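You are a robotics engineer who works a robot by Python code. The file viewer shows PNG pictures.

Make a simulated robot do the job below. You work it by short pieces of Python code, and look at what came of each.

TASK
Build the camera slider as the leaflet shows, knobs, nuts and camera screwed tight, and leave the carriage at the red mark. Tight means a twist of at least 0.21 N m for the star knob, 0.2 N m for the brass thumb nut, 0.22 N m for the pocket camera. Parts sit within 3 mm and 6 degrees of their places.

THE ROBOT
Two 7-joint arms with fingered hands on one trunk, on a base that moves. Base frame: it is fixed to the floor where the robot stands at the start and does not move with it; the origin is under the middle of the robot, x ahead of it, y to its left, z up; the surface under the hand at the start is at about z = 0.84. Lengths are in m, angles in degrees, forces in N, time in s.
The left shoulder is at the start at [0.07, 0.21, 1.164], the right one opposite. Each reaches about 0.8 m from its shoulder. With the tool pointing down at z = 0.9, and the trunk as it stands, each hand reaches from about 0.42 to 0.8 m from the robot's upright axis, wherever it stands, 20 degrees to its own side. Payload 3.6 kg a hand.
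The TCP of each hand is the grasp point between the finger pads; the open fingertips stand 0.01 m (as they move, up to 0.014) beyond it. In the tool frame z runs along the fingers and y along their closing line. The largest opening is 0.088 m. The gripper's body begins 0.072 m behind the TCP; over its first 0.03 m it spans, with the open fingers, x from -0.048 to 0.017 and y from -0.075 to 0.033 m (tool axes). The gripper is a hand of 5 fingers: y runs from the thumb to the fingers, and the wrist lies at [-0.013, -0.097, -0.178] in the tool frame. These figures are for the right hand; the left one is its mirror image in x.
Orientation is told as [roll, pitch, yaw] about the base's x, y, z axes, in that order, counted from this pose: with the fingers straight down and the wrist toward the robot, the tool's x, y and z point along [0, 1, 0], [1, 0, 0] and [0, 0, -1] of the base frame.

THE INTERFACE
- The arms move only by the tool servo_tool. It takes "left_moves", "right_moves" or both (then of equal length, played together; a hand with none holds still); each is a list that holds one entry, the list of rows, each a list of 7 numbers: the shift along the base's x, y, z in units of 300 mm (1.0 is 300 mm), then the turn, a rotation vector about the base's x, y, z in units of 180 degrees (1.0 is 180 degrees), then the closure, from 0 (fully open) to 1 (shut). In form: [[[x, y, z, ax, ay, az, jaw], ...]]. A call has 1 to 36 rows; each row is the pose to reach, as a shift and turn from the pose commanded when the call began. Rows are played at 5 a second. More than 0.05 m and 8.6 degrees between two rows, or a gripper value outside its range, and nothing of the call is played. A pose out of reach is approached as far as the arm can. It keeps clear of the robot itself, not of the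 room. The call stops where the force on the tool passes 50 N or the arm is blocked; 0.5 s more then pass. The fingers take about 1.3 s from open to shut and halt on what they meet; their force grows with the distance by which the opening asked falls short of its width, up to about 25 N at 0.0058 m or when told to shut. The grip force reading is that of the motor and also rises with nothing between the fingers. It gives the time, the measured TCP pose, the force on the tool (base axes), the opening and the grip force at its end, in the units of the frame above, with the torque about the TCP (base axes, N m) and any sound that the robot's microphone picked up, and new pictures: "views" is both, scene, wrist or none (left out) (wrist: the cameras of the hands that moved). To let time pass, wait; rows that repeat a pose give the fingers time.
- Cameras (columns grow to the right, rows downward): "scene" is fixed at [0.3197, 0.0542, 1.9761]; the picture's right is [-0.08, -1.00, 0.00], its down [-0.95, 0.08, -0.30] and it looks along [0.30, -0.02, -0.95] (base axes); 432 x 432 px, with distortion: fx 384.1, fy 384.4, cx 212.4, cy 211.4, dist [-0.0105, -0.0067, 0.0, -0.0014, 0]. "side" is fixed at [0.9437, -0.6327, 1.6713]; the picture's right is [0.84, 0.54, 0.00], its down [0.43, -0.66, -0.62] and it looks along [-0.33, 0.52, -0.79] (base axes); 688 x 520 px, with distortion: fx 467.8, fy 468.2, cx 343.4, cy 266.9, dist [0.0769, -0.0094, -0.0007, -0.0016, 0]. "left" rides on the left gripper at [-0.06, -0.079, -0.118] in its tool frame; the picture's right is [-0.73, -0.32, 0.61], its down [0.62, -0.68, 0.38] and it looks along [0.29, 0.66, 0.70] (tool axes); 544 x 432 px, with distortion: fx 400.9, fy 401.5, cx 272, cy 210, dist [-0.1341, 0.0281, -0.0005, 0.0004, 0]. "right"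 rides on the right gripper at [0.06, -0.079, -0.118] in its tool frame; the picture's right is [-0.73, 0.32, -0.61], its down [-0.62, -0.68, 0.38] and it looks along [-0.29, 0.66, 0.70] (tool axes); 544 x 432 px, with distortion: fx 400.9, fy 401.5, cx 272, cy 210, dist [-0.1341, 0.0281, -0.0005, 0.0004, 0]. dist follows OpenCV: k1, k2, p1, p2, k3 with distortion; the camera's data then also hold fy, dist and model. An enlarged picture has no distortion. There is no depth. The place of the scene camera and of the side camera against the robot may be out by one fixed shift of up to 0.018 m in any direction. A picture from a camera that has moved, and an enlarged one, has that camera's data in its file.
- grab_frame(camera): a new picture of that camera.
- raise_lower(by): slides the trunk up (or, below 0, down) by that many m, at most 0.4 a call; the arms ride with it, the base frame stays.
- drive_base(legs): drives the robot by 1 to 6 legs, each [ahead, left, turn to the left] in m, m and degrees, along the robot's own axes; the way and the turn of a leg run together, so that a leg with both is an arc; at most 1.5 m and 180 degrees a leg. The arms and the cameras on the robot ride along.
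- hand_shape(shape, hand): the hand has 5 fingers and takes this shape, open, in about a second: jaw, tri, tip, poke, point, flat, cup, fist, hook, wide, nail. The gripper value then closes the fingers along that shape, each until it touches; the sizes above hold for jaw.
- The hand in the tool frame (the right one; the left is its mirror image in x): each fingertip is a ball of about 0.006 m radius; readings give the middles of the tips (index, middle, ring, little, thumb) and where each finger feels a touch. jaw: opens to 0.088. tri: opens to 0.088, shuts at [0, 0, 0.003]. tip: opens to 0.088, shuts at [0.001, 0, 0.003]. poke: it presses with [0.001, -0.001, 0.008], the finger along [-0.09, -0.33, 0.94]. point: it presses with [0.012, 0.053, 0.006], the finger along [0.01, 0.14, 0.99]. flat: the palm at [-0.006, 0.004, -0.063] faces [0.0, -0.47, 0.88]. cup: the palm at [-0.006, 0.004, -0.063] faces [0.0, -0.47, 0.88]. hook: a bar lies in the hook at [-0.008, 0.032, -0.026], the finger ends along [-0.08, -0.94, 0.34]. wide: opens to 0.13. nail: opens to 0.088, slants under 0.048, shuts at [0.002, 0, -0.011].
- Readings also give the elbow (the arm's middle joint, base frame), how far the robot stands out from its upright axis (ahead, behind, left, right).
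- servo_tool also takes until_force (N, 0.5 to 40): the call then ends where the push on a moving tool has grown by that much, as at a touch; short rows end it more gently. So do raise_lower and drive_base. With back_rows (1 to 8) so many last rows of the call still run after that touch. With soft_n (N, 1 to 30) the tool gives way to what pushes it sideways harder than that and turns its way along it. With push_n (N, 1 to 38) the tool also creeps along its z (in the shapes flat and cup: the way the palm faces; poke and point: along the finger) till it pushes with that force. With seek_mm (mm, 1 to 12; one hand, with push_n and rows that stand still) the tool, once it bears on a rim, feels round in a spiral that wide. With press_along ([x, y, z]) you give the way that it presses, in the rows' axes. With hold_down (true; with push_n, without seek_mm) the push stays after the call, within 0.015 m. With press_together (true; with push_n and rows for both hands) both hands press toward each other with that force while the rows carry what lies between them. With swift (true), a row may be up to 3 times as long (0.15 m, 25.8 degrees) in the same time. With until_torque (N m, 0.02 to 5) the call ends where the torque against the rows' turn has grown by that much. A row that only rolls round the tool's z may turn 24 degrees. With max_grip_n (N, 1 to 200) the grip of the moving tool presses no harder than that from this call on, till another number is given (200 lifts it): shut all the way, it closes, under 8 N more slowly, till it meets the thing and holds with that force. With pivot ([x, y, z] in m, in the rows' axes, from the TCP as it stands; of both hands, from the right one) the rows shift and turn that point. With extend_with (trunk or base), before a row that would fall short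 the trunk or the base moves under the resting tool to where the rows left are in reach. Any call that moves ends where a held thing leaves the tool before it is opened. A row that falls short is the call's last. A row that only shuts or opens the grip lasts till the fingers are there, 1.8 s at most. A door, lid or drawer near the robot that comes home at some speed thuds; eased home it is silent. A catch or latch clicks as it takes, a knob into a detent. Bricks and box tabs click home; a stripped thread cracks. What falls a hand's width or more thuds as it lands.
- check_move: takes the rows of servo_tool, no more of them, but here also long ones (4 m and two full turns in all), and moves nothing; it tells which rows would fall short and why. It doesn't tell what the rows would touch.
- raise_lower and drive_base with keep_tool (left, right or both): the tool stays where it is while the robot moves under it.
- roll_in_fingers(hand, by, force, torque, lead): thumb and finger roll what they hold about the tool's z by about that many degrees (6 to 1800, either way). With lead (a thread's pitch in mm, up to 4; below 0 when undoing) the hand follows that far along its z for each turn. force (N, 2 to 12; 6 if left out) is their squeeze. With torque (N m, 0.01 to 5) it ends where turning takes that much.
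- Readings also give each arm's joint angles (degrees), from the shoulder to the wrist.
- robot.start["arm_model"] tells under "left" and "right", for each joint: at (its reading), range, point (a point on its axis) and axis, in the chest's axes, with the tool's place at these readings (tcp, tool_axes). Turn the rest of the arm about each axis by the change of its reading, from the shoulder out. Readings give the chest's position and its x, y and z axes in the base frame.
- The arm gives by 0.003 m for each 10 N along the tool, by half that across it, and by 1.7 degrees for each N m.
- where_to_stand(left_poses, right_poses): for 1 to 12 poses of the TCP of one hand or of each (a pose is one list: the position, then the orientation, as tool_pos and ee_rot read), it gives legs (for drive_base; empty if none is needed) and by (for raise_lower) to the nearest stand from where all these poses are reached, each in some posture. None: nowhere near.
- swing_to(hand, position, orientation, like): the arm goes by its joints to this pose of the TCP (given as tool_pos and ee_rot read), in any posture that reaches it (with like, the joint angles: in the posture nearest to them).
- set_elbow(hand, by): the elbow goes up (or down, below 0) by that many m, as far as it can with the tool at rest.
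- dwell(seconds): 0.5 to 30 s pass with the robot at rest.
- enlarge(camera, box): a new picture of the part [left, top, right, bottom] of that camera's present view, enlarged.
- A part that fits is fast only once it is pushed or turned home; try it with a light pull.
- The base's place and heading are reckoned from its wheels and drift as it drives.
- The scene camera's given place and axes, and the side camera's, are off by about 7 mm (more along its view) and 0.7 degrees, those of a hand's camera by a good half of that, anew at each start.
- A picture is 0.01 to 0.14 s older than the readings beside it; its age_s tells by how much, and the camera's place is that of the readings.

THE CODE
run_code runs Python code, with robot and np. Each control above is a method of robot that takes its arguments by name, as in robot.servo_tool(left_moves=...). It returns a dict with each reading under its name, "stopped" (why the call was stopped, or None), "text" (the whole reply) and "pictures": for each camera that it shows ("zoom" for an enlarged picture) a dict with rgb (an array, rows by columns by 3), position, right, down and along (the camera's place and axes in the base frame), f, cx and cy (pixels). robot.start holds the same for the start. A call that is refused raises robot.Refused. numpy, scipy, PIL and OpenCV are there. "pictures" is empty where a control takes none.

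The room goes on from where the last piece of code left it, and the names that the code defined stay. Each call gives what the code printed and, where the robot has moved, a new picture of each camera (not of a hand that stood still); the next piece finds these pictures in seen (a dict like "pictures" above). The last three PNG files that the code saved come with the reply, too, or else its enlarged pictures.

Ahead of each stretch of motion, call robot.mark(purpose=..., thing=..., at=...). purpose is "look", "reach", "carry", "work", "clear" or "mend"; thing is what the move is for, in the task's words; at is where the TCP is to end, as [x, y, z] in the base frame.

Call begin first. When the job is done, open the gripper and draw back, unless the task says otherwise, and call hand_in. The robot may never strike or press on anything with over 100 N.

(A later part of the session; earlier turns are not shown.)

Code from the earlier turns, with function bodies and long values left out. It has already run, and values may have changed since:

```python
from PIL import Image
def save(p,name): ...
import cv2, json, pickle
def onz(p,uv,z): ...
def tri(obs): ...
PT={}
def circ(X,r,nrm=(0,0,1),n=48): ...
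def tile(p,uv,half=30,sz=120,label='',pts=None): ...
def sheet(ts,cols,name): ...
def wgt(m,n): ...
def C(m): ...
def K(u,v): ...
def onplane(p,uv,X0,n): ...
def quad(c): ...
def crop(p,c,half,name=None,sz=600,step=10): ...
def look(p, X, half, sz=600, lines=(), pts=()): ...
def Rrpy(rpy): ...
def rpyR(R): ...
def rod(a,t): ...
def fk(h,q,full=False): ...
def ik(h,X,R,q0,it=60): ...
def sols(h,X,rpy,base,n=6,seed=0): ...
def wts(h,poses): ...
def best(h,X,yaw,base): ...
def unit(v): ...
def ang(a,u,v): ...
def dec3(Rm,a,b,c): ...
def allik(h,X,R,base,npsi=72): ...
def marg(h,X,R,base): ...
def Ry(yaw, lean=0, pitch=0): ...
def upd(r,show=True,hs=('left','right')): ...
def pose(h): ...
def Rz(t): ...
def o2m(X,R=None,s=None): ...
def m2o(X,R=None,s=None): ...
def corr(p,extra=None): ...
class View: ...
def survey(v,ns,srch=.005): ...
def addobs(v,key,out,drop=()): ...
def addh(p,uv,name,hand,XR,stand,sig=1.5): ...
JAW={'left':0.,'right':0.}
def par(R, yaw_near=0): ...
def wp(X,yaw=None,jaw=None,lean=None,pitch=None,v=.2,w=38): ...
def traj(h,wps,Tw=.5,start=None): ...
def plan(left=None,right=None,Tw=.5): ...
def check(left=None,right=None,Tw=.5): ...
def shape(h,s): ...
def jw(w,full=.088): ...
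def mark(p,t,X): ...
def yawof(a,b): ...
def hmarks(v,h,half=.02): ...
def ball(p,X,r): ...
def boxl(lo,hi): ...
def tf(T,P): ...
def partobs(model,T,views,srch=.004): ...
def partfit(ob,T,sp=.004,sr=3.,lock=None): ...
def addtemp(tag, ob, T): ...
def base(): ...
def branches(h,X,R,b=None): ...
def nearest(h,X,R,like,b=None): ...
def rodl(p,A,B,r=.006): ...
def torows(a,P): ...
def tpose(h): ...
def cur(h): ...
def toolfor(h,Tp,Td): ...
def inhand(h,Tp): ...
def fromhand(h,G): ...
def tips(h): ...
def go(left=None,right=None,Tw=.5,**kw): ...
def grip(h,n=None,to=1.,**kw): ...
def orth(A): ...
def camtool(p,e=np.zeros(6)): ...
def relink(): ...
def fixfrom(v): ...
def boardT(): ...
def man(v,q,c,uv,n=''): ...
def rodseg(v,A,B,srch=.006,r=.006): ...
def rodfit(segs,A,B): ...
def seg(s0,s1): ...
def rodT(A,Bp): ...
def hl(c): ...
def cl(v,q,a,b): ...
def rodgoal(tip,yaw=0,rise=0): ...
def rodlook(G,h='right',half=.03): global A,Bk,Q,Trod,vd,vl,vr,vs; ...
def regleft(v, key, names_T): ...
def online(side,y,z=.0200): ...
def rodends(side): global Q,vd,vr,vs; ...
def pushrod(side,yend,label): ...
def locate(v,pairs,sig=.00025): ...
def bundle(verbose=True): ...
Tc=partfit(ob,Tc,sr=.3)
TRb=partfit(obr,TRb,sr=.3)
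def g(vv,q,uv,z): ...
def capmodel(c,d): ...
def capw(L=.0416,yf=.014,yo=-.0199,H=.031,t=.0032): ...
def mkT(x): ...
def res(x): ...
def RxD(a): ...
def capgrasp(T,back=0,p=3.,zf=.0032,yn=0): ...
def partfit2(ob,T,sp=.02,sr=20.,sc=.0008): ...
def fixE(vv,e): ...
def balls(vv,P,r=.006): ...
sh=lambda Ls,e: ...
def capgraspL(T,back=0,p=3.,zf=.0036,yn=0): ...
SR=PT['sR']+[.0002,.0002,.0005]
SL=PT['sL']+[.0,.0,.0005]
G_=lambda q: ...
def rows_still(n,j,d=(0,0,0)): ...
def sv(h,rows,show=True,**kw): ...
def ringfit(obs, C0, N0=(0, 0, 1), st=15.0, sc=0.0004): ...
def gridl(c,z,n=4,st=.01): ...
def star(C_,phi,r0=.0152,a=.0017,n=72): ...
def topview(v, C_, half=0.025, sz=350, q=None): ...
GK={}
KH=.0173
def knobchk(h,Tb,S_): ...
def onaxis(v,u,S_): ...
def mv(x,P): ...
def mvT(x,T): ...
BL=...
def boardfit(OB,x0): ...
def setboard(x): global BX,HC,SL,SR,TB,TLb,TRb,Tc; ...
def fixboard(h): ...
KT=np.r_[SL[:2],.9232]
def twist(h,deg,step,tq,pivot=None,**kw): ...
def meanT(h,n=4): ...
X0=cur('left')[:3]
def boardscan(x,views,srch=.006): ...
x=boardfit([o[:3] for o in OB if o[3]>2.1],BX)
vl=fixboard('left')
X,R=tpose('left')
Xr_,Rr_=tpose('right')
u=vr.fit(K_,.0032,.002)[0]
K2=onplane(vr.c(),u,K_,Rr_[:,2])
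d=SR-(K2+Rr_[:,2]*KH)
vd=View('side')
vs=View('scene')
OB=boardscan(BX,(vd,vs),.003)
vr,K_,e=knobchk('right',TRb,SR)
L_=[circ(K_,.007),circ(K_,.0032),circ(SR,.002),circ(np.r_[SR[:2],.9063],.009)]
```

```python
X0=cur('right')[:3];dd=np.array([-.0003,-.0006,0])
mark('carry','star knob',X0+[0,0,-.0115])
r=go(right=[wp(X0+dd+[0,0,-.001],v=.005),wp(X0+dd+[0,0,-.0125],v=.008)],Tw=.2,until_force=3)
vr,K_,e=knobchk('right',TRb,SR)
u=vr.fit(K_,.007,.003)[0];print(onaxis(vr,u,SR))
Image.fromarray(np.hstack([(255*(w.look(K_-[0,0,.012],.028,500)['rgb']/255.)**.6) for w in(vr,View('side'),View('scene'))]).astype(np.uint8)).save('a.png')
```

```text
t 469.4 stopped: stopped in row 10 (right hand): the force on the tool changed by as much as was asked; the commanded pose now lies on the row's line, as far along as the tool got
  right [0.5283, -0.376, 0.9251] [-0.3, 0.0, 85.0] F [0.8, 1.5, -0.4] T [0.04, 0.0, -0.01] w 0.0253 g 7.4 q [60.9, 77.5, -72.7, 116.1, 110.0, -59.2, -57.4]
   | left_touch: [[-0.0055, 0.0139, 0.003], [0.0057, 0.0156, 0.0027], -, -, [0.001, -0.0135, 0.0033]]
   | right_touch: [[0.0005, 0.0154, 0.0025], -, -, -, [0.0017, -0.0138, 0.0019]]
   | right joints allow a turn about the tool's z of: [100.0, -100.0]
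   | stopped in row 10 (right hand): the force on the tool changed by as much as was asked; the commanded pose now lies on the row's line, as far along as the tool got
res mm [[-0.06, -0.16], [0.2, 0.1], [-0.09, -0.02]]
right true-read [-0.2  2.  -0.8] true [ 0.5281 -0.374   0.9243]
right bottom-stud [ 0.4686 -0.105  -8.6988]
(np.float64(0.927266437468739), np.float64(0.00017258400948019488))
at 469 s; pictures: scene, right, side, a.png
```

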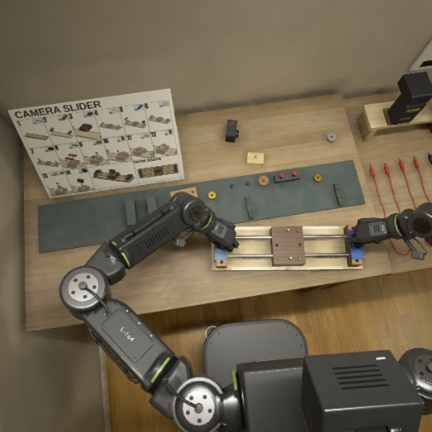

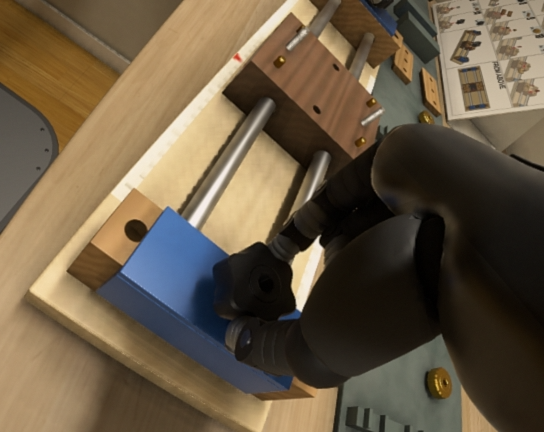

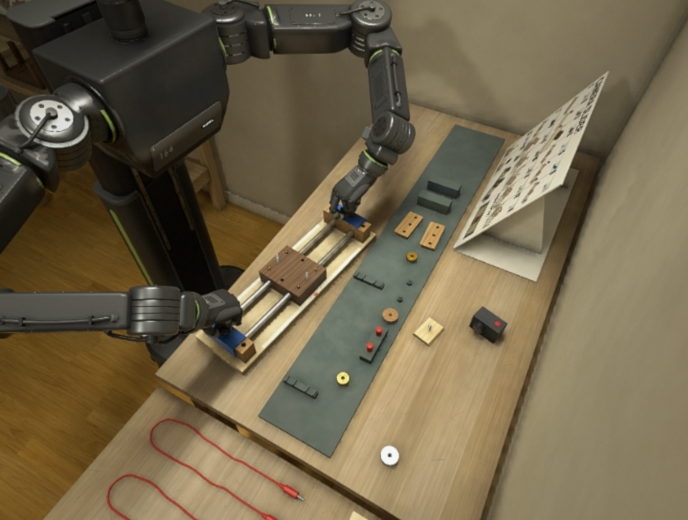

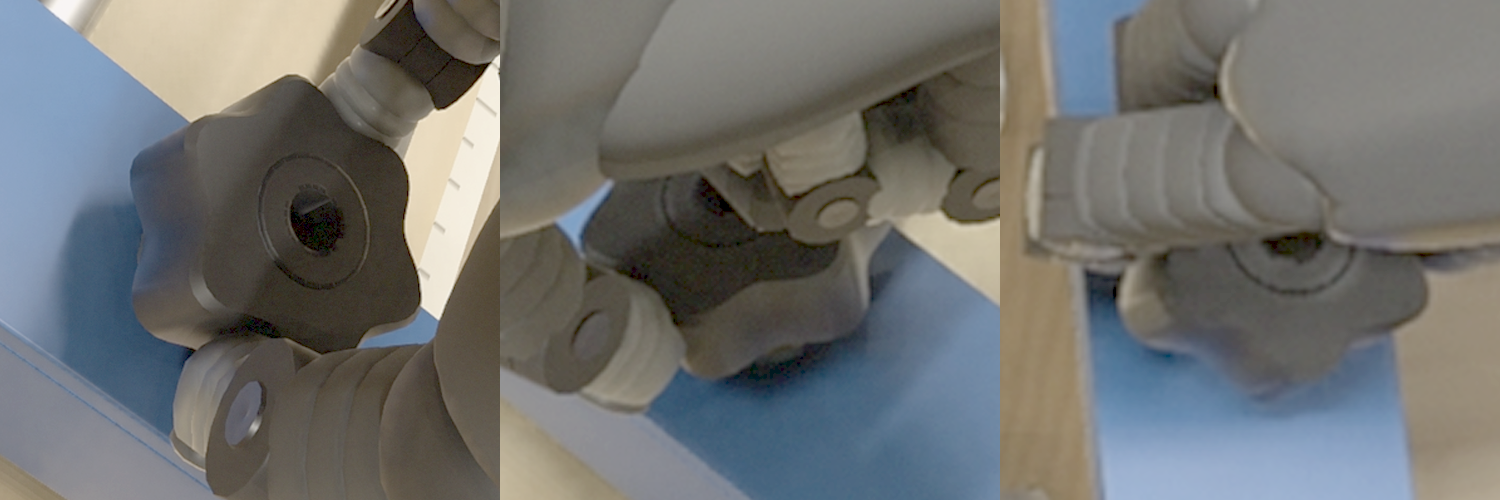

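```python
mark('work','star knob',cur('right')[:3]-[0,0,.003])
r=robot.roll_in_fingers(hand='right',by=900,lead=1.0,torque=.06,force=6);upd(r,True,('right',))
vd=View('side');vs=View('scene');OB=boardscan(BX,(vd,vs),.004);setboard(boardfit([o[:3] for o in OB if o[3]>2.1],BX))
vr=fixboard('right');u=vr.fit(np.r_[SR[:2],.925],.007,.003)[0];print(onaxis(vr,u,SR))
X,R=tpose('right');print('axis in tool',R.T@(np.r_[SR[:2],.924]-X)*1e3)
```

```text
t 513.2 stopped: None
  right [0.5283, -0.376, 0.9221] [-0.3, 0.1, 85.0] F [0.3, 0.5, -0.1] T [0.01, -0.02, -0.03] w 0.0311 g 0.1 q [60.6, 77.6, -72.7, 116.1, 110.0, -59.0, -57.6]
   | left_touch: [[-0.0056, 0.0138, 0.003], [0.0055, 0.015, 0.0028], -, -, [0.0012, -0.0143, 0.0019]]
   | fingers rolled: 901.0
   | strokes: 22
board shift mm [ 9.4 -2.2] turn -4.66 res [0.2, -0.2, 0.3, -0.0, -0.4, 0.0, -0.1, 0.1, 0.2, 0.0, 0.1, -0.1, -0.4, 0.0, -0.1, 0.1]
res mm [[-0.08, -0.15], [0.25, 0.16], [-0.11, 0.02]]
right true-read [-1.   1.   0.6] true [ 0.5273 -0.375   0.9227]
(np.float64(0.92405693493293), np.float64(0.0003232094268023187))
axis in tool [ 2.0311  1.0726 -1.3425]
at 513 s; pictures: scene, right, side, c.png
```

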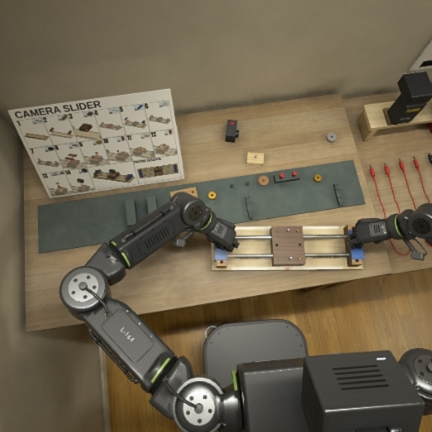

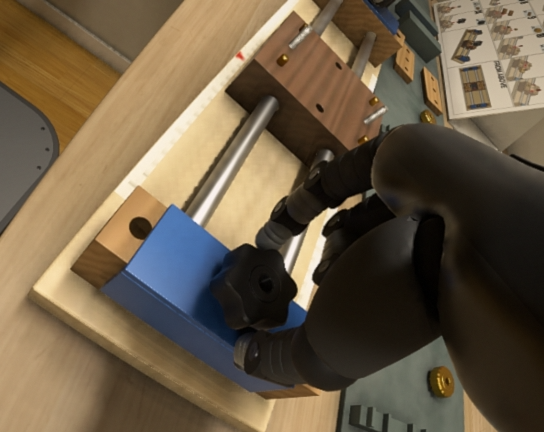

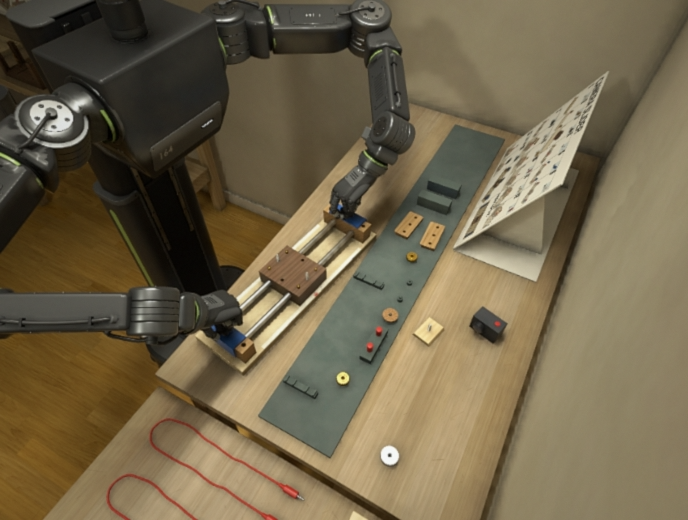

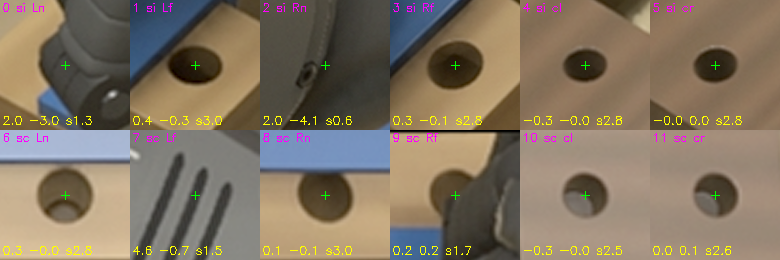

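```python
t0_=topview(vr,np.r_[SR[:2],.9235],.025,500)
r=robot.roll_in_fingers(hand='right',by=160,lead=1.0,torque=.05,force=6);upd(r,True,('right',))
vd=View('side');vs=View('scene');OB=boardscan(BX,(vd,vs),.004);setboard(boardfit([o[:3] for o in OB if o[3]>2.1],BX))
vr=fixboard('right');u=vr.fit(np.r_[SR[:2],.925],.007,.003)[0];print(onaxis(vr,u,SR))
X,R=tpose('right');print('axis in tool',R.T@(np.r_[SR[:2],.924]-X)*1e3)
sheet([t0_,topview(vr,np.r_[SR[:2],.9235],.025,500)],2,'a.png')
```

```text
t 526.1 stopped: the twist at the wrist rose to the torque asked for
  right [0.5282, -0.376, 0.9218] [-0.3, 0.1, 85.0] F [-0.5, -0.7, 0.0] T [0.0, -0.01, 0.01] w 0.0292 g 0.1 q [60.6, 77.6, -72.8, 116.1, 110.0, -58.9, -57.7]
   | left_mean force: [-1.46, 0.35, 0.14]
   | left_touch: [[-0.0069, 0.0141, 0.0036], [0.0057, 0.0143, 0.0029], -, -, [0.001, -0.0143, 0.0011]]
   | right_mean force: [0.75, -0.6, 0.2]
   | fingers rolled: 156.0
   | strokes: 5
   | stopped: the twist at the wrist rose to the torque asked for
board shift mm [ 9.4 -2.2] turn -4.67 res [0.2, -0.2, 0.3, -0.0, -0.3, -0.0, -0.0, 0.0, 0.1, 0.1, 0.0, 0.0, -0.4, 0.1, -0.0, 0.1]
res mm [[-0.1, -0.16], [0.22, 0.16], [-0.08, 0.02]]
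right true-read [-0.9  1.   0.6] true [ 0.5273 -0.375   0.9224]
(np.float64(0.9309992450070237), np.float64(0.001886147406259908))
axis in tool [ 1.9564  1.0531 -1.6111]
at 526 s; pictures: scene, side, c.png, a.png
```

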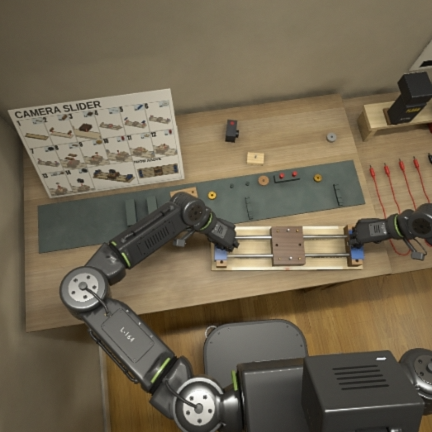

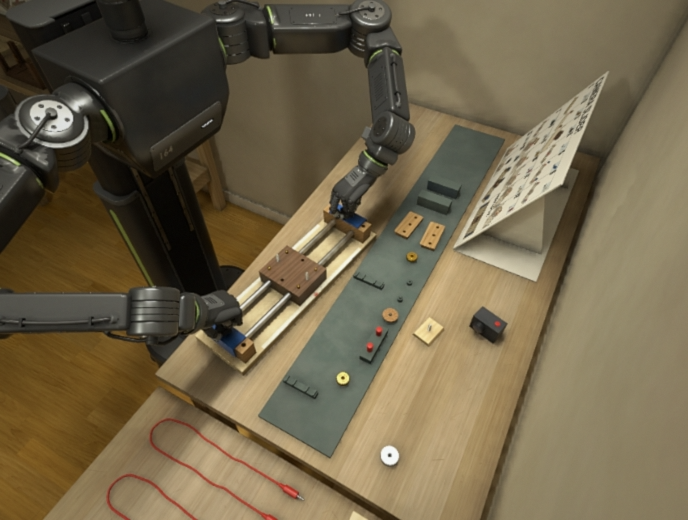

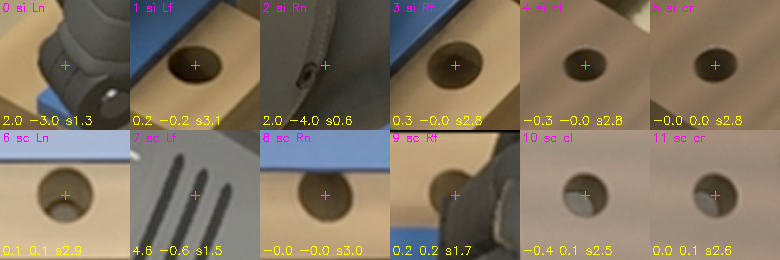

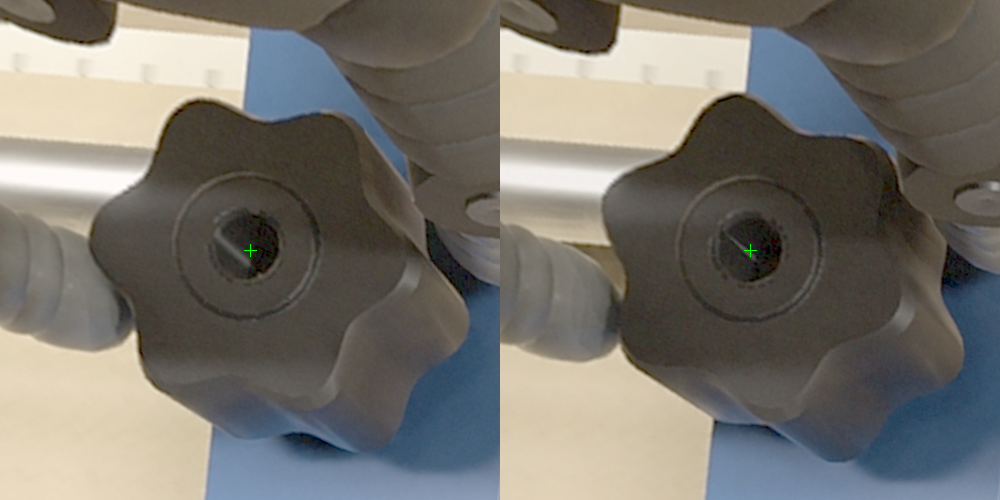

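```python
b0=np.array(base());KT=np.r_[SR[:2],.9232]
print([(yw,int(marg('right',KT,Ry(yw),b0))) for yw in(130,120,110,95,60,45,30,20)])
X0=cur('right')[:3];JAW['right']=jw(.03);yk=110
XT=np.r_[SR[:2],.9203]-Ry(yk)@np.array([0,.0005,0])
mark('reach','star knob',XT)
r=go(right=[wp(X0+[0,0,.0001],v=.001,jaw=jw(.04)),wp(X0+[0,0,.015],v=.05,jaw=jw(.05))],Tw=.2,show=False)
shape('right','tri')
r=go(right=[wp(XT+[0,0,.013],yaw=yk,lean=0,pitch=0,jaw=jw(.05),v=.05),wp(XT,jaw=jw(.044),v=.03)],Tw=.3)
vr=View('right');P_=[(tf(TRb,[-.047,0,0]),.0045),(KT,.0032)];locate(vr,[(p,vr.fit(p,r_,.003)[0]) for p,r_ in P_])
X,R=tpose('right');e=R.T@(KT-X);print('knob in tool',e*1e3)
sheet([topview(vr,KT,.025,500),G_(vr.look(KT,.035,500)).astype(np.uint8)],2,'a.png')
```

```text
[(130, 11), (120, 14), (110, 17), (95, 23), (60, 18), (45, 13), (30, 8), (20, 5)]
right tri 0.0843 [[0.0072, 0.049, 0.0013], [-0.0064, 0.0448, 0.0028], [-0.0204, -0.0061, -0.0469], [-0.031, -0.0068, -0.0526], [-0.0003, -0.05, 0.0011]]
t 530.3 stopped: None
  right [0.5273, -0.3739, 0.9204] [-0.2, -0.3, 109.8] F [-0.4, -0.3, 0.2] T [0.02, 0.0, 0.01] w 0.0469 g 3.2 q [61.2, 69.6, -70.8, 108.1, 114.6, -75.7, -79.0]
   | left_touch: [[-0.0067, 0.0143, 0.0036], [0.0065, 0.0146, 0.0028], -, -, [0.002, -0.0143, 0.0025]]
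   | right joints allow a turn about the tool's z of: [120.0, -120.0]
res mm [[0.02, -0.1], [0.02, 0.02]]
right true-read [-1.5  2.5 -0.8] true [ 0.5258 -0.3714  0.9196]
knob in tool [ 1.1991 -2.1171 -3.5882]
at 530 s; pictures: scene, right, side, a.png
```

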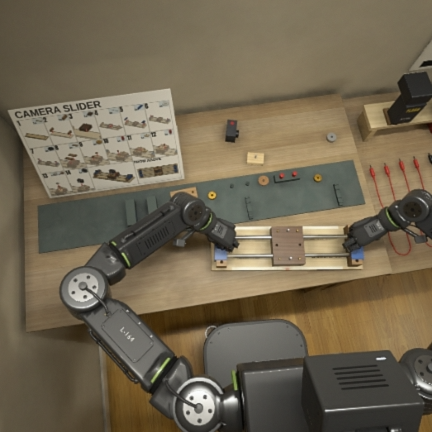

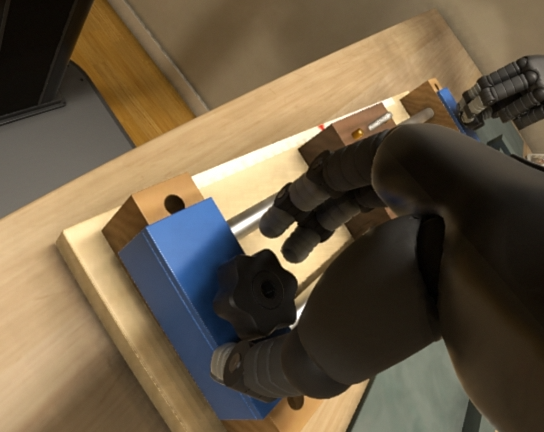

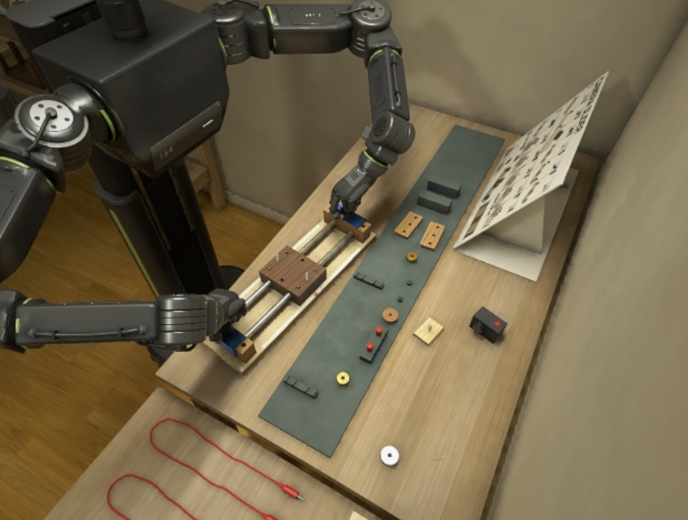

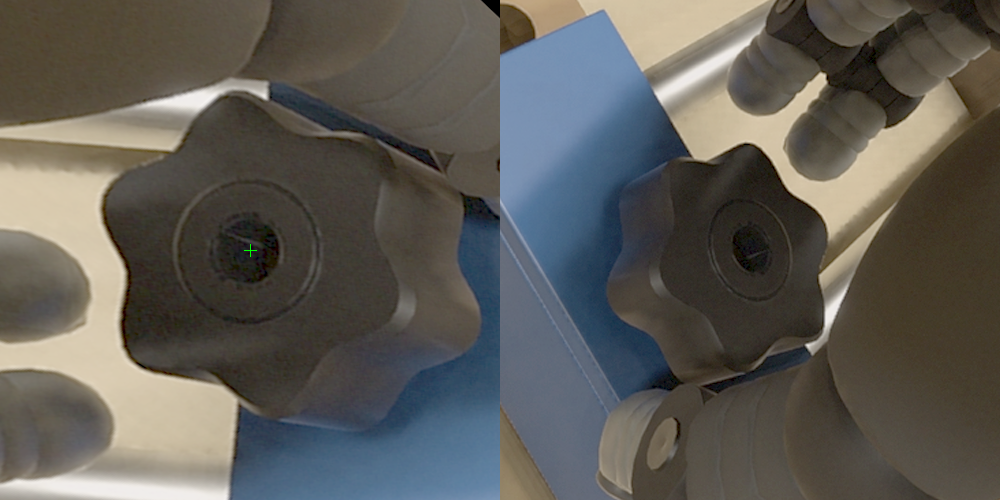

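```python
X0=X+R[:,0]*e[0]+R[:,1]*(e[1]-.0003)
r=go(right=[wp(X0,v=.01,jaw=jw(.038))],Tw=.2,show=False)
r=grip('right',21)
mark('work','star knob',X0)
if np.linalg.norm(r['right_mean force'][:2])<3:
    r=twist('right',72,2,.28)
vr=View('right');sheet([topview(vr,KT,.025,500),G_(vr.look(KT,.035,500)).astype(np.uint8)],2,'a.png')
```

```text
t 533.0 stopped: None
  right [0.5266, -0.3739, 0.9203] [-0.2, -0.3, 109.7] F [1.0, 0.6, 0.8] T [0.03, -0.01, -0.03] w 0.0199 g 21.6 q [61.0, 69.9, -70.7, 107.9, 114.8, -75.8, -79.4]
   | left_mean force: [-1.18, -0.12, 0.04]
   | left_touch: [[-0.0058, 0.014, 0.0034], [0.0057, 0.0141, 0.003], -, -, [0.0009, -0.0135, 0.0019]]
   | right_mean force: [-0.22, 0.33, -0.02]
   | right_touch: [[0.0068, 0.0144, 0.0043], [-0.0053, 0.0152, 0.0036], -, -, [-0.0004, -0.014, 0.0016]]
   | right joints allow a turn about the tool's z of: [120.0, -80.0]
   tips [[0.0083, 0.0171, 0.004], [-0.0072, 0.0169, 0.0037], [-0.0195, -0.0053, -0.0508], [-0.0292, -0.0061, -0.0565], [0.0002, -0.0176, 0.002]]
t 540.7 stopped: None
  right [0.5253, -0.3755, 0.9187] [0.1, 0.1, 38.4] F [-2.6, 1.4, -0.5] T [0.05, -0.01, 0.21] w 0.0202 g 21.3 q [53.6, 85.5, -71.3, 133.0, 67.1, -42.9, 14.3]
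   | left_touch: [[-0.0057, 0.0141, 0.0028], [0.006, 0.0148, 0.0025], -, -, [0.0008, -0.0135, 0.0018]]
   | right_touch: [[0.0056, 0.0149, 0.0033], [-0.0058, 0.0145, 0.0029], -, -, [0.0015, -0.0145, 0.0012]]
   | right joints allow a turn about the tool's z of: [50.0, -150.0]
turned 71.3
at 541 s; pictures: scene, right, side, a.png
```

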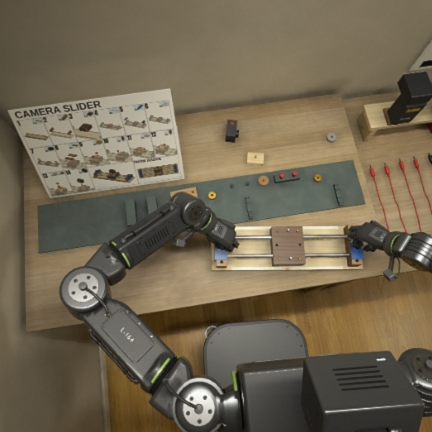

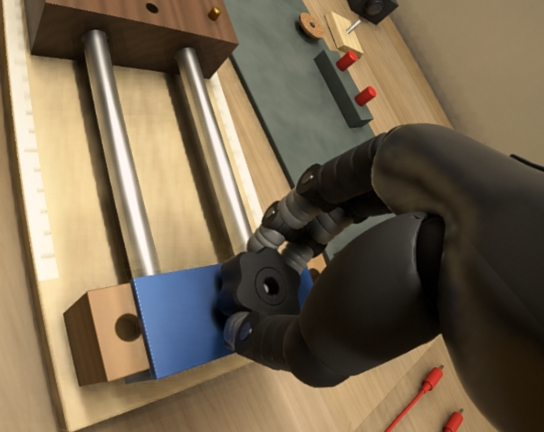

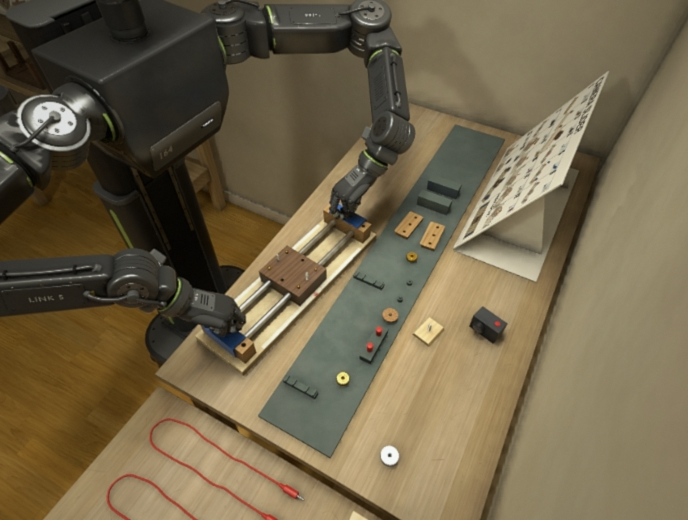

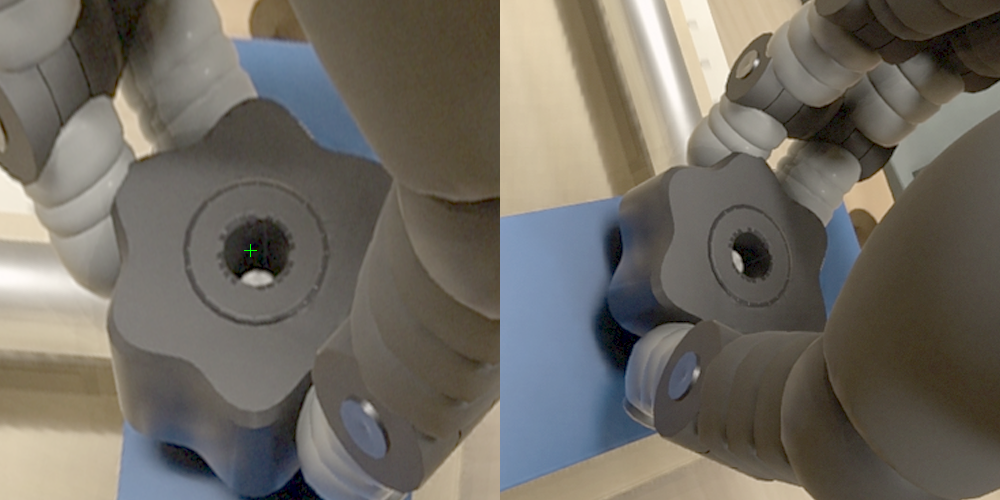

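```python
t0_=topview(vr,KT,.025,500)
r=twist('right',33,1.5,.10,max_grip_n=24)
vr=View('right');sheet([t0_,topview(vr,KT,.025,500),G_(vr.look(KT,.035,500)).astype(np.uint8)],3,'a.png')
```

```text
t 546.6 stopped: None
  right [0.5251, -0.376, 0.9185] [0.2, 0.0, 5.7] F [0.5, 0.4, 1.2] T [-0.03, -0.1, 0.21] w 0.0193 g 23.4 q [56.0, 81.7, -75.8, 141.5, 38.2, -62.6, 65.5]
   | left_touch: [[-0.0064, 0.0133, 0.0034], [0.0058, 0.0151, 0.0033], -, -, [0.0006, -0.0133, 0.0028]]
   | right_touch: [[0.0079, 0.0142, 0.003], [-0.0052, 0.0138, 0.0034], -, -, [0.0019, -0.014, 0.0021]]
   | right joints allow a turn about the tool's z of: [20.0, -200.0]
turned 32.7
at 547 s; pictures: scene, right, side, a.png
```

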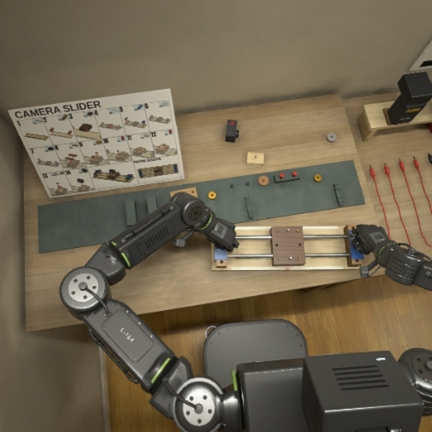

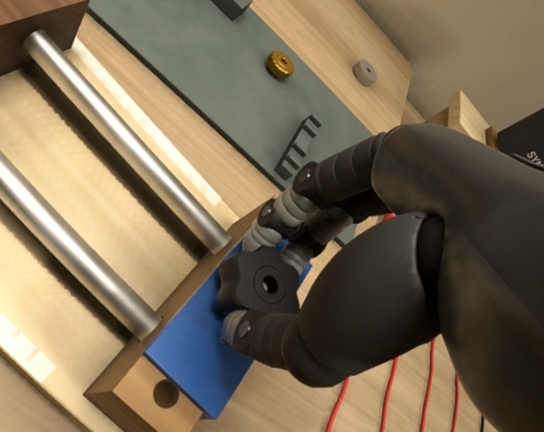

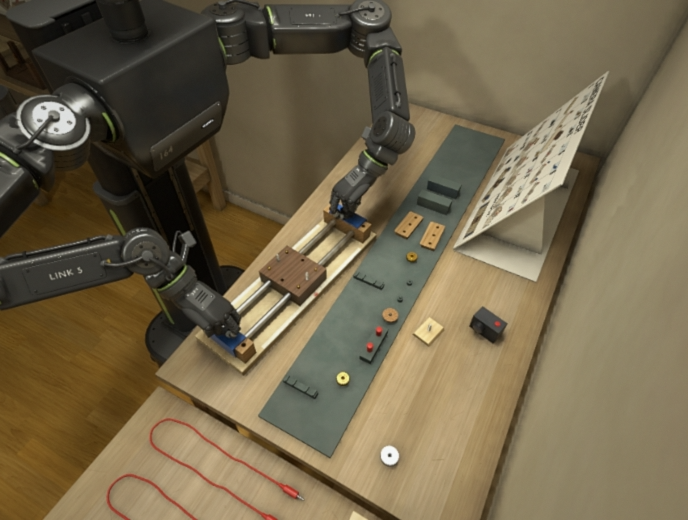

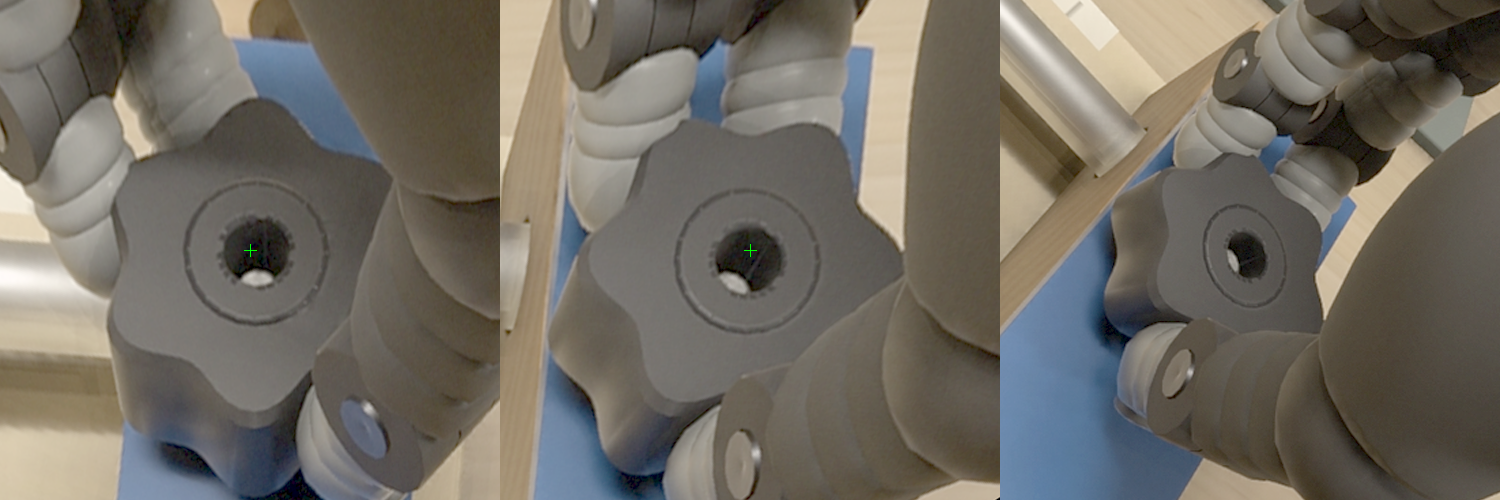

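```python
for i in range(4):
    r=robot.dwell(seconds=.5);upd(r,False);print(r['t'],r['right_ft_torque'],r['right_ft_force'],r['left_ft_torque'],r['left_mean force'],r['right_mean force'])
print(r['text'])
```

```text
547.1 [-0.02, -0.05, 0.23] [0.2, -0.1, 1.0] [-0.03, 0.02, 0.0] [-1.24, -0.13, -0.11] [0.2, 0.2, 0.84]
547.6 [0.01, -0.02, 0.25] [0.1, 0.3, 1.7] [-0.01, 0.02, 0.01] [-1.64, -0.18, 0.49] [-0.08, 0.24, 1.27]
548.1 [0.01, -0.04, 0.23] [0.9, 1.2, 1.4] [-0.03, 0.0, 0.03] [-1.53, -0.15, -0.15] [0.02, 0.45, 0.87]
548.6 [0.01, -0.02, 0.26] [-0.6, 1.8, 1.5] [-0.02, -0.01, 0.02] [-1.0, -0.37, -0.11] [-0.07, 0.99, 0.96]
t: 548.6
left_tool_pos: [0.5553, 0.005, 0.9208]
left_ee_rot: [-0.3, -0.2, -117.0]
left_ft_force: [-1.3, 0.2, -0.8]
left_mean force: [-1.0, -0.37, -0.11]
left_ft_torque: [-0.02, -0.01, 0.02]
left_grip_width: 0.0256
left_finger_force: 6.8
left_shape: tri
left_fingertips: [[-0.0062, 0.0178, 0.003], [0.0073, 0.0189, 0.0027], [0.0212, -0.0045, -0.0553], [0.0306, -0.0042, -0.0587], [-0.0004, -0.0191, 0.0016]]
left_touch: [[-0.006, 0.0142, 0.0032], [0.006, 0.0146, 0.0031], -, -, [0.0003, -0.014, 0.0017]]
left_joint angles: [88.0, 49.4, -102.6, 103.0, 122.5, -62.9, -75.8]
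left_elbow: [0.4219, 0.2978, 1.1688]
right_tool_pos: [0.525, -0.3758, 0.9185]
right_ee_rot: [0.2, 0.1, 5.7]
right_ft_force: [-0.6, 1.8, 1.5]
right_mean force: [-0.07, 0.99, 0.96]
right_ft_torque: [0.01, -0.02, 0.26]
right_grip_width: 0.0188
right_finger_force: 24.1
right_shape: tri
right_fingertips: [[0.0092, 0.016, 0.0022], [-0.007, 0.0173, 0.0032], [-0.0207, -0.004, -0.0546], [-0.0308, -0.0047, -0.059], [0.0021, -0.0178, 0.0023]]
right_touch: [[0.0071, 0.0136, 0.0029], [-0.0055, 0.0136, 0.0032], -, -, [0.0015, -0.0139, 0.0018]]
right_joint angles: [56.1, 81.6, -75.7, 141.5, 38.2, -62.6, 65.5]
right_elbow: [0.263, -0.6335, 1.1489]
trunk travel left (down, up): [-0.72, 0.22]
robot x, y, heading: [0.1305, -0.1259, 0.0]
stands out: [0.54, 0.267, 0.495, 0.575]
chest position: [0.1332, -0.1246, 1.1835]
chest axes: [[1.0, -0.0034, -0.002], [0.0034, 1.0, 0.0002], [0.002, -0.0002, 1.0]]
at 549 s; pictures: scene, side
```

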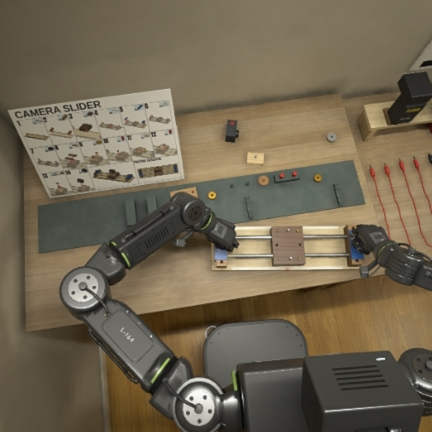

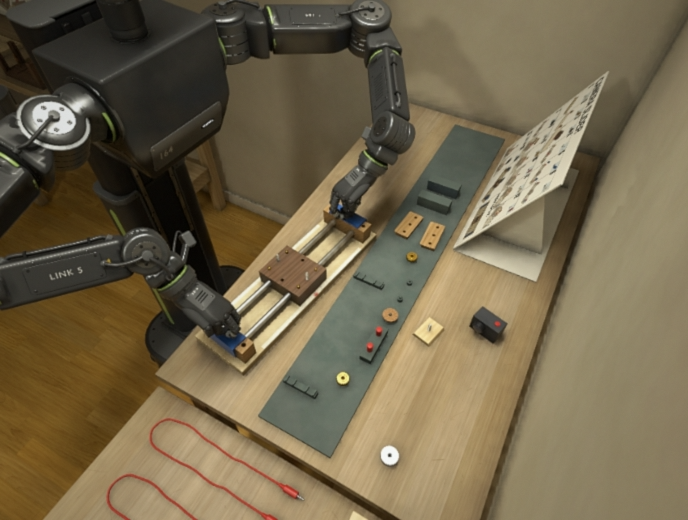

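```python
t0_=topview(vr,KT,.025,500)
r=twist('right',18,1.8,.12)
tq=[r['right_ft_torque'][2]]
for i in range(2):
    r=robot.dwell(seconds=.5);upd(r,False);tq.append(r['right_ft_torque'][2])
print(tq)
vr=View('right');sheet([t0_,topview(vr,KT,.025,500)],2,'a.png')
```

```text
t 551.2 stopped: None
  right [0.5248, -0.3754, 0.9188] [0.3, 0.1, -12.5] F [0.9, 2.9, 0.0] T [-0.04, -0.03, 0.26] w 0.0185 g 24.0 q [55.0, 75.3, -74.5, 143.4, 33.1, -80.5, 84.6]
   | left_touch: [[-0.0059, 0.0137, 0.0034], [0.0057, 0.0154, 0.0027], -, -, [0.0015, -0.0136, 0.0018]]
   | right_touch: [[0.0066, 0.0143, 0.004], [-0.0063, 0.0138, 0.0025], -, -, [0.0026, -0.0143, 0.0022]]
   | right joints allow a turn about the tool's z of: [0.0, -210.0]
turned 18.2
[0.26, 0.31, 0.3]
at 552 s; pictures: scene, right, side, a.png
```

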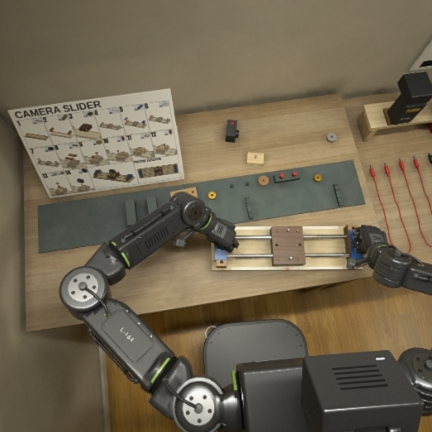

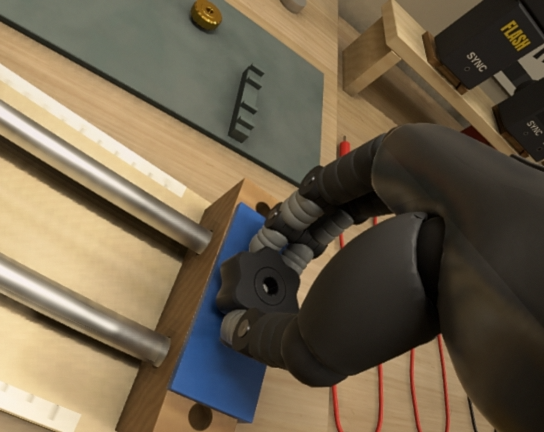

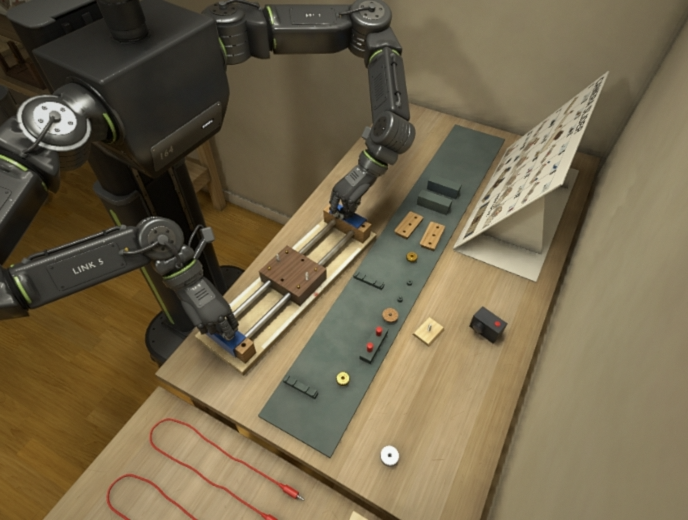

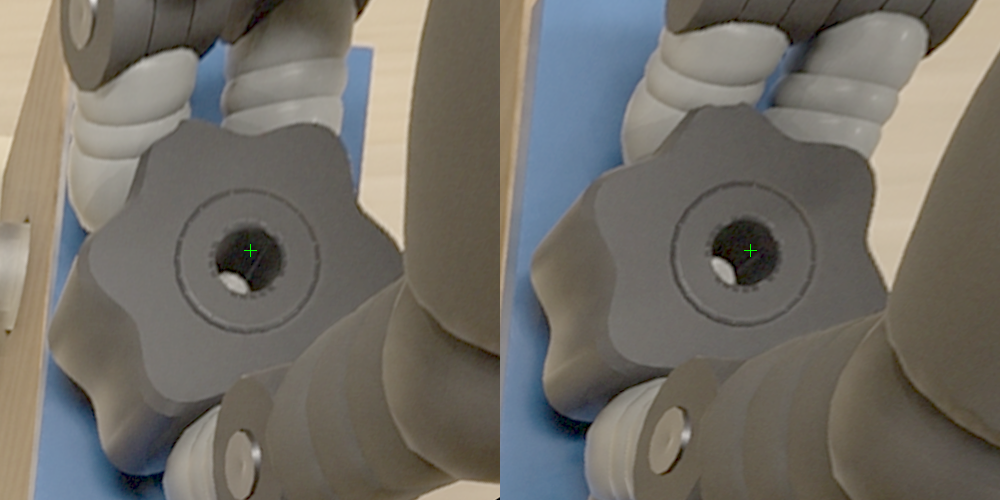

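```python
vd=View('side');vs=View('scene')
OB=boardscan(BX,(vd,vs),.004);setboard(boardfit([o[:3] for o in OB if o[3]>2.1],BX))
for v in(vd,vs):
    out,ts=survey(v,['rn_l','rn_m','rn_r','rf_l','rf_m','rf_r'],.003);print({n:((onz(v.c(),out[n],PT[n][2])-PT[n])[:2]*1e3).round(1).tolist() for n in out})
sheet([topview(vs,PT['rn_m'],.05,500),topview(vs,PT['rf_m'],.05,500),G_(vd.look((PT['rn_m']+PT['rf_m'])/2,.065,500)).astype(np.uint8)],3,'a.png')
b0=np.array(base())
for n,X_,yw in(('near+88',PT['rn_m'],88.4),('far+97',PT['rf_m'],97.3),('near-92',PT['rn_m'],-91.6),('far-83',PT['rf_m'],-82.7),('pl near',tf(Tc,[-.04,0,.01]),-94.5),('pl far',tf(Tc,[.04,0,.01]),-94.5)):
    print(n,[int(marg('left',X_,Ry(yw),b0+[0,0,0,dz])) for dz in(0,.05,.1,.15,.2)],'base right 10cm',int(marg('left',X_,Ry(yw),b0+[0,-.1,0,0])))
```

```text
board shift mm [ 9.4 -2.2] turn -4.68 res [0.2, -0.2, 0.4, -0.2, -0.3, -0.0, 0.0, -0.0, 0.1, 0.1, -0.0, 0.0, -0.5, 0.1, -0.0, 0.1]
{'rn_l': [-0.0, 0.1], 'rn_m': [-0.0, 0.1], 'rn_r': [-0.1, 0.1], 'rf_l': [-0.0, 0.0], 'rf_m': [-0.0, 0.1], 'rf_r': [-0.0, 0.1]}
{'rn_l': [3.9, 3.3], 'rn_m': [3.9, 2.7], 'rn_r': [-2.3, -2.9], 'rf_l': [0.5, 2.5], 'rf_m': [3.5, -3.0], 'rf_r': [0.0, 0.0]}
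near+88 [4, 5, 6, 9, 12] base right 10cm 4
far+97 [0, 2, 7, -99, -99] base right 10cm 6
near-92 [26, 27, 27, 22, -99] base right 10cm 15
far-83 [22, 22, -99, -99, -99] base right 10cm 6
pl near [30, 34, 40, 44, 43] base right 10cm 22
pl far [40, 40, 41, 39, 35] base right 10cm 38
at 552 s; pictures: c.png, a.png
```

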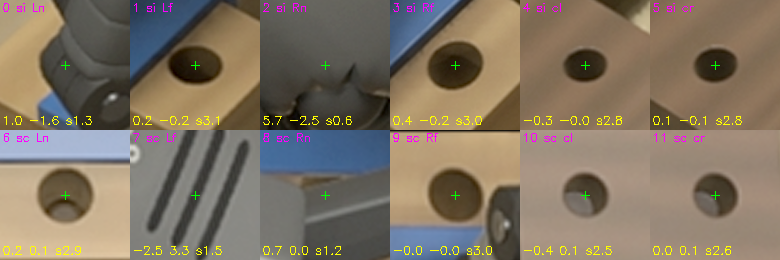

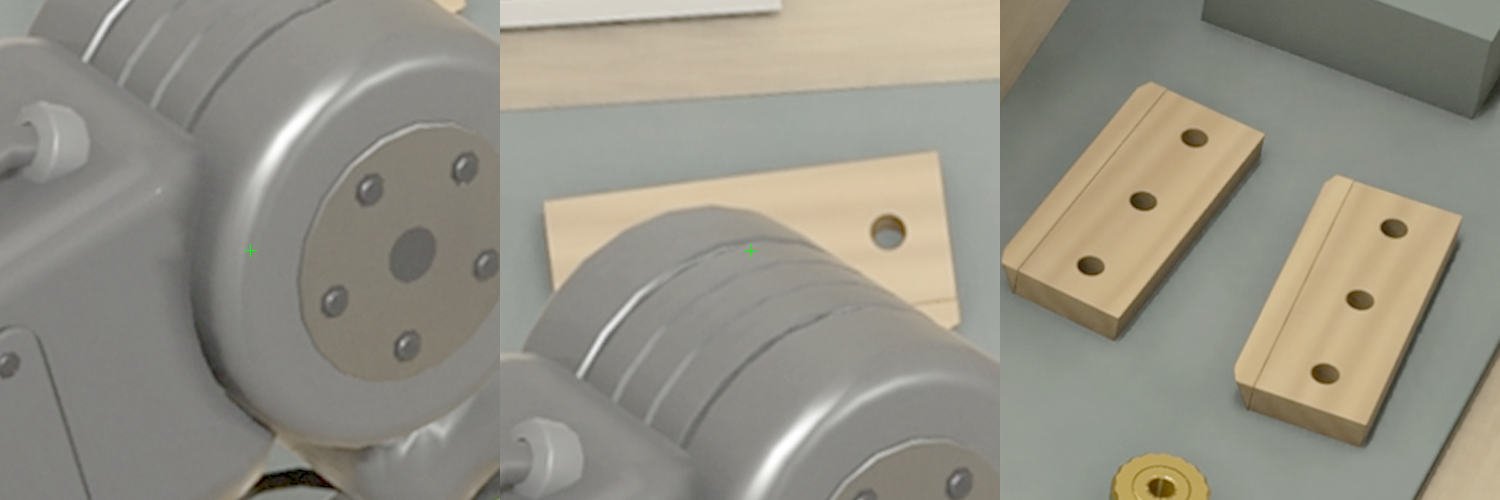

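```python
XL0=cur('left')[:3];XR0=cur('right')[:3];JAW['left']=jw(.024);JAW['right']=jw(.02)
WL=[wp(XL0+[0,0,.0001],v=.001,jaw=jw(.046)),wp(XL0+[.003,0,.022],v=.06,yaw=-112),wp(XL0+[.04,.02,.045],v=.1,yaw=-100,jaw=0.)]
WR=[wp(XR0+[0,0,.0001],v=.001,jaw=jw(.046),yaw=-9),wp(XR0+[.004,0,.022],v=.06,yaw=0),wp(XR0+[.05,.005,.045],v=.1,yaw=20)]
check(left=WL,right=WR)
mark('clear','star knob',WL[-1]['X'])
r=go(left=WL,right=WR,Tw=.3,show=False)
def railT(p): 
    d=PT[p+'_l']-PT[p+'_r'];return (PT[p+'_m'].copy(),Rz(np.arctan2(d[1],d[0])-np.pi/2))
TRf,TRn=railT('rf'),railT('rn');print([np.degrees(np.arctan2(T[1][1,0],T[1][0,0])) for T in(TRf,TRn)])
RAILW=boxl([-.015,-.04,-.0097],[.015,.04,0])+[np.array([[-.015,-.04,0],[-.018,-.04,0],[-.021,-.037,0],[-.021,.037,0],[-.018,.04,0],[-.015,.04,0]])]
RAILM={'l':([0,.028,0],(0,0,1),.0035),'m':([0,0,0],(0,0,1),.0035),'r':([0,-.028,0],(0,0,1),.0035)}
mark('reach','dovetail rail',TRf[0]+[0,0,.02])
shape('left','jaw')
yF=np.degrees(np.arctan2(TRf[1][1,0],TRf[1][0,0]))-90
XF=tf(TRf,[-.007,0,.0005])
WL=[wp(XF+[-.02,-.01,.05],yaw=yF,lean=0,pitch=-1.2,v=.15),wp(XF+[0,0,.018],v=.07)]
WR=[wp([.70,-.33,.95],yaw=35,lean=0,pitch=0,v=.1)]
check(left=WL,right=WR)
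r=go(left=WL,right=WR,Tw=.4)
vl=View('left');out,ts=survey(vl,['rn_l','rn_m','rn_r','rf_l','rf_m','rf_r'],.003);sheet(ts,6,'c.png')
tp=tips('left');print((tp-TRf[0])@TRf[1]*1e3)
save(vl.look(TRf[0],.065,700,lines=[tf(TRf,l) for l in RAILW]+balls(vl,tp[[0,1,2,4]])),'a.png')
```

```text
9 rows: every row is in reach
left fingertips at the last pose, as now bent (base frame): [[0.587, 0.009, 0.963], [0.6, 0.005, 0.962], [0.618, 0.026, 1.021], [0.628, 0.025, 1.025], [0.6, 0.043, 0.963]]
right fingertips at the last pose, as now bent (base frame): [[0.591, -0.359, 0.961], [0.595, -0.372, 0.962], [0.579, -0.392, 1.02], [0.582, -0.402, 1.024], [0.559, -0.375, 0.963]]
[np.float64(7.287299622356639), np.float64(-1.5018987401894683)]
left jaw 0.0801 [[-0.0046, 0.0472, 0.003], [0.0097, 0.0501, 0.0035], [0.0232, 0.0431, 0.0023], [0.0357, 0.0396, -0.0123], [0.0002, -0.0492, 0.0011]]
11 rows: every row is in reach
left fingertips at the last pose, as now bent (base frame): [[0.732, 0.054, 0.872], [0.746, 0.053, 0.872], [0.76, 0.058, 0.874], [0.772, 0.064, 0.888], [0.724, 0.151, 0.872]]
right fingertips at the last pose, as now bent (base frame): [[0.72, -0.307, 0.946], [0.729, -0.32, 0.947], [0.708, -0.351, 0.997], [0.713, -0.36, 1.002], [0.676, -0.348, 0.947]]
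t 558.2 stopped: None
  left [0.73, 0.1036, 0.8736] [-0.1, -1.3, -82.7] F [-0.3, 0.4, 0.4] T [0.0, 0.01, -0.03] w 0.08 g 0.2 q [78.4, 39.3, -96.1, 55.3, 130.0, -62.7, -81.6]
  right [0.701, -0.3295, 0.951] [0.2, 0.2, 35.2] F [0.7, 0.6, 0.9] T [-0.03, 0.01, -0.02] w 0.0461 g 0.1 q [69.4, 54.6, -72.1, 98.7, 73.6, -55.9, 8.1]
   | left joints allow a turn about the tool's z of: [20.0, -40.0]
   | right joints allow a turn about the tool's z of: [130.0, -70.0]
[[-12.4661 -45.0952  16.7197]
 [  2.4335 -49.1074  16.0846]
 [ 17.0387 -49.7387  18.9743]
 [ 27.9673 -47.3584  35.6056]
 [ -7.0843  50.2198  16.2477]]
at 560 s; pictures: scene, right, left, side, c.png, a.png
```

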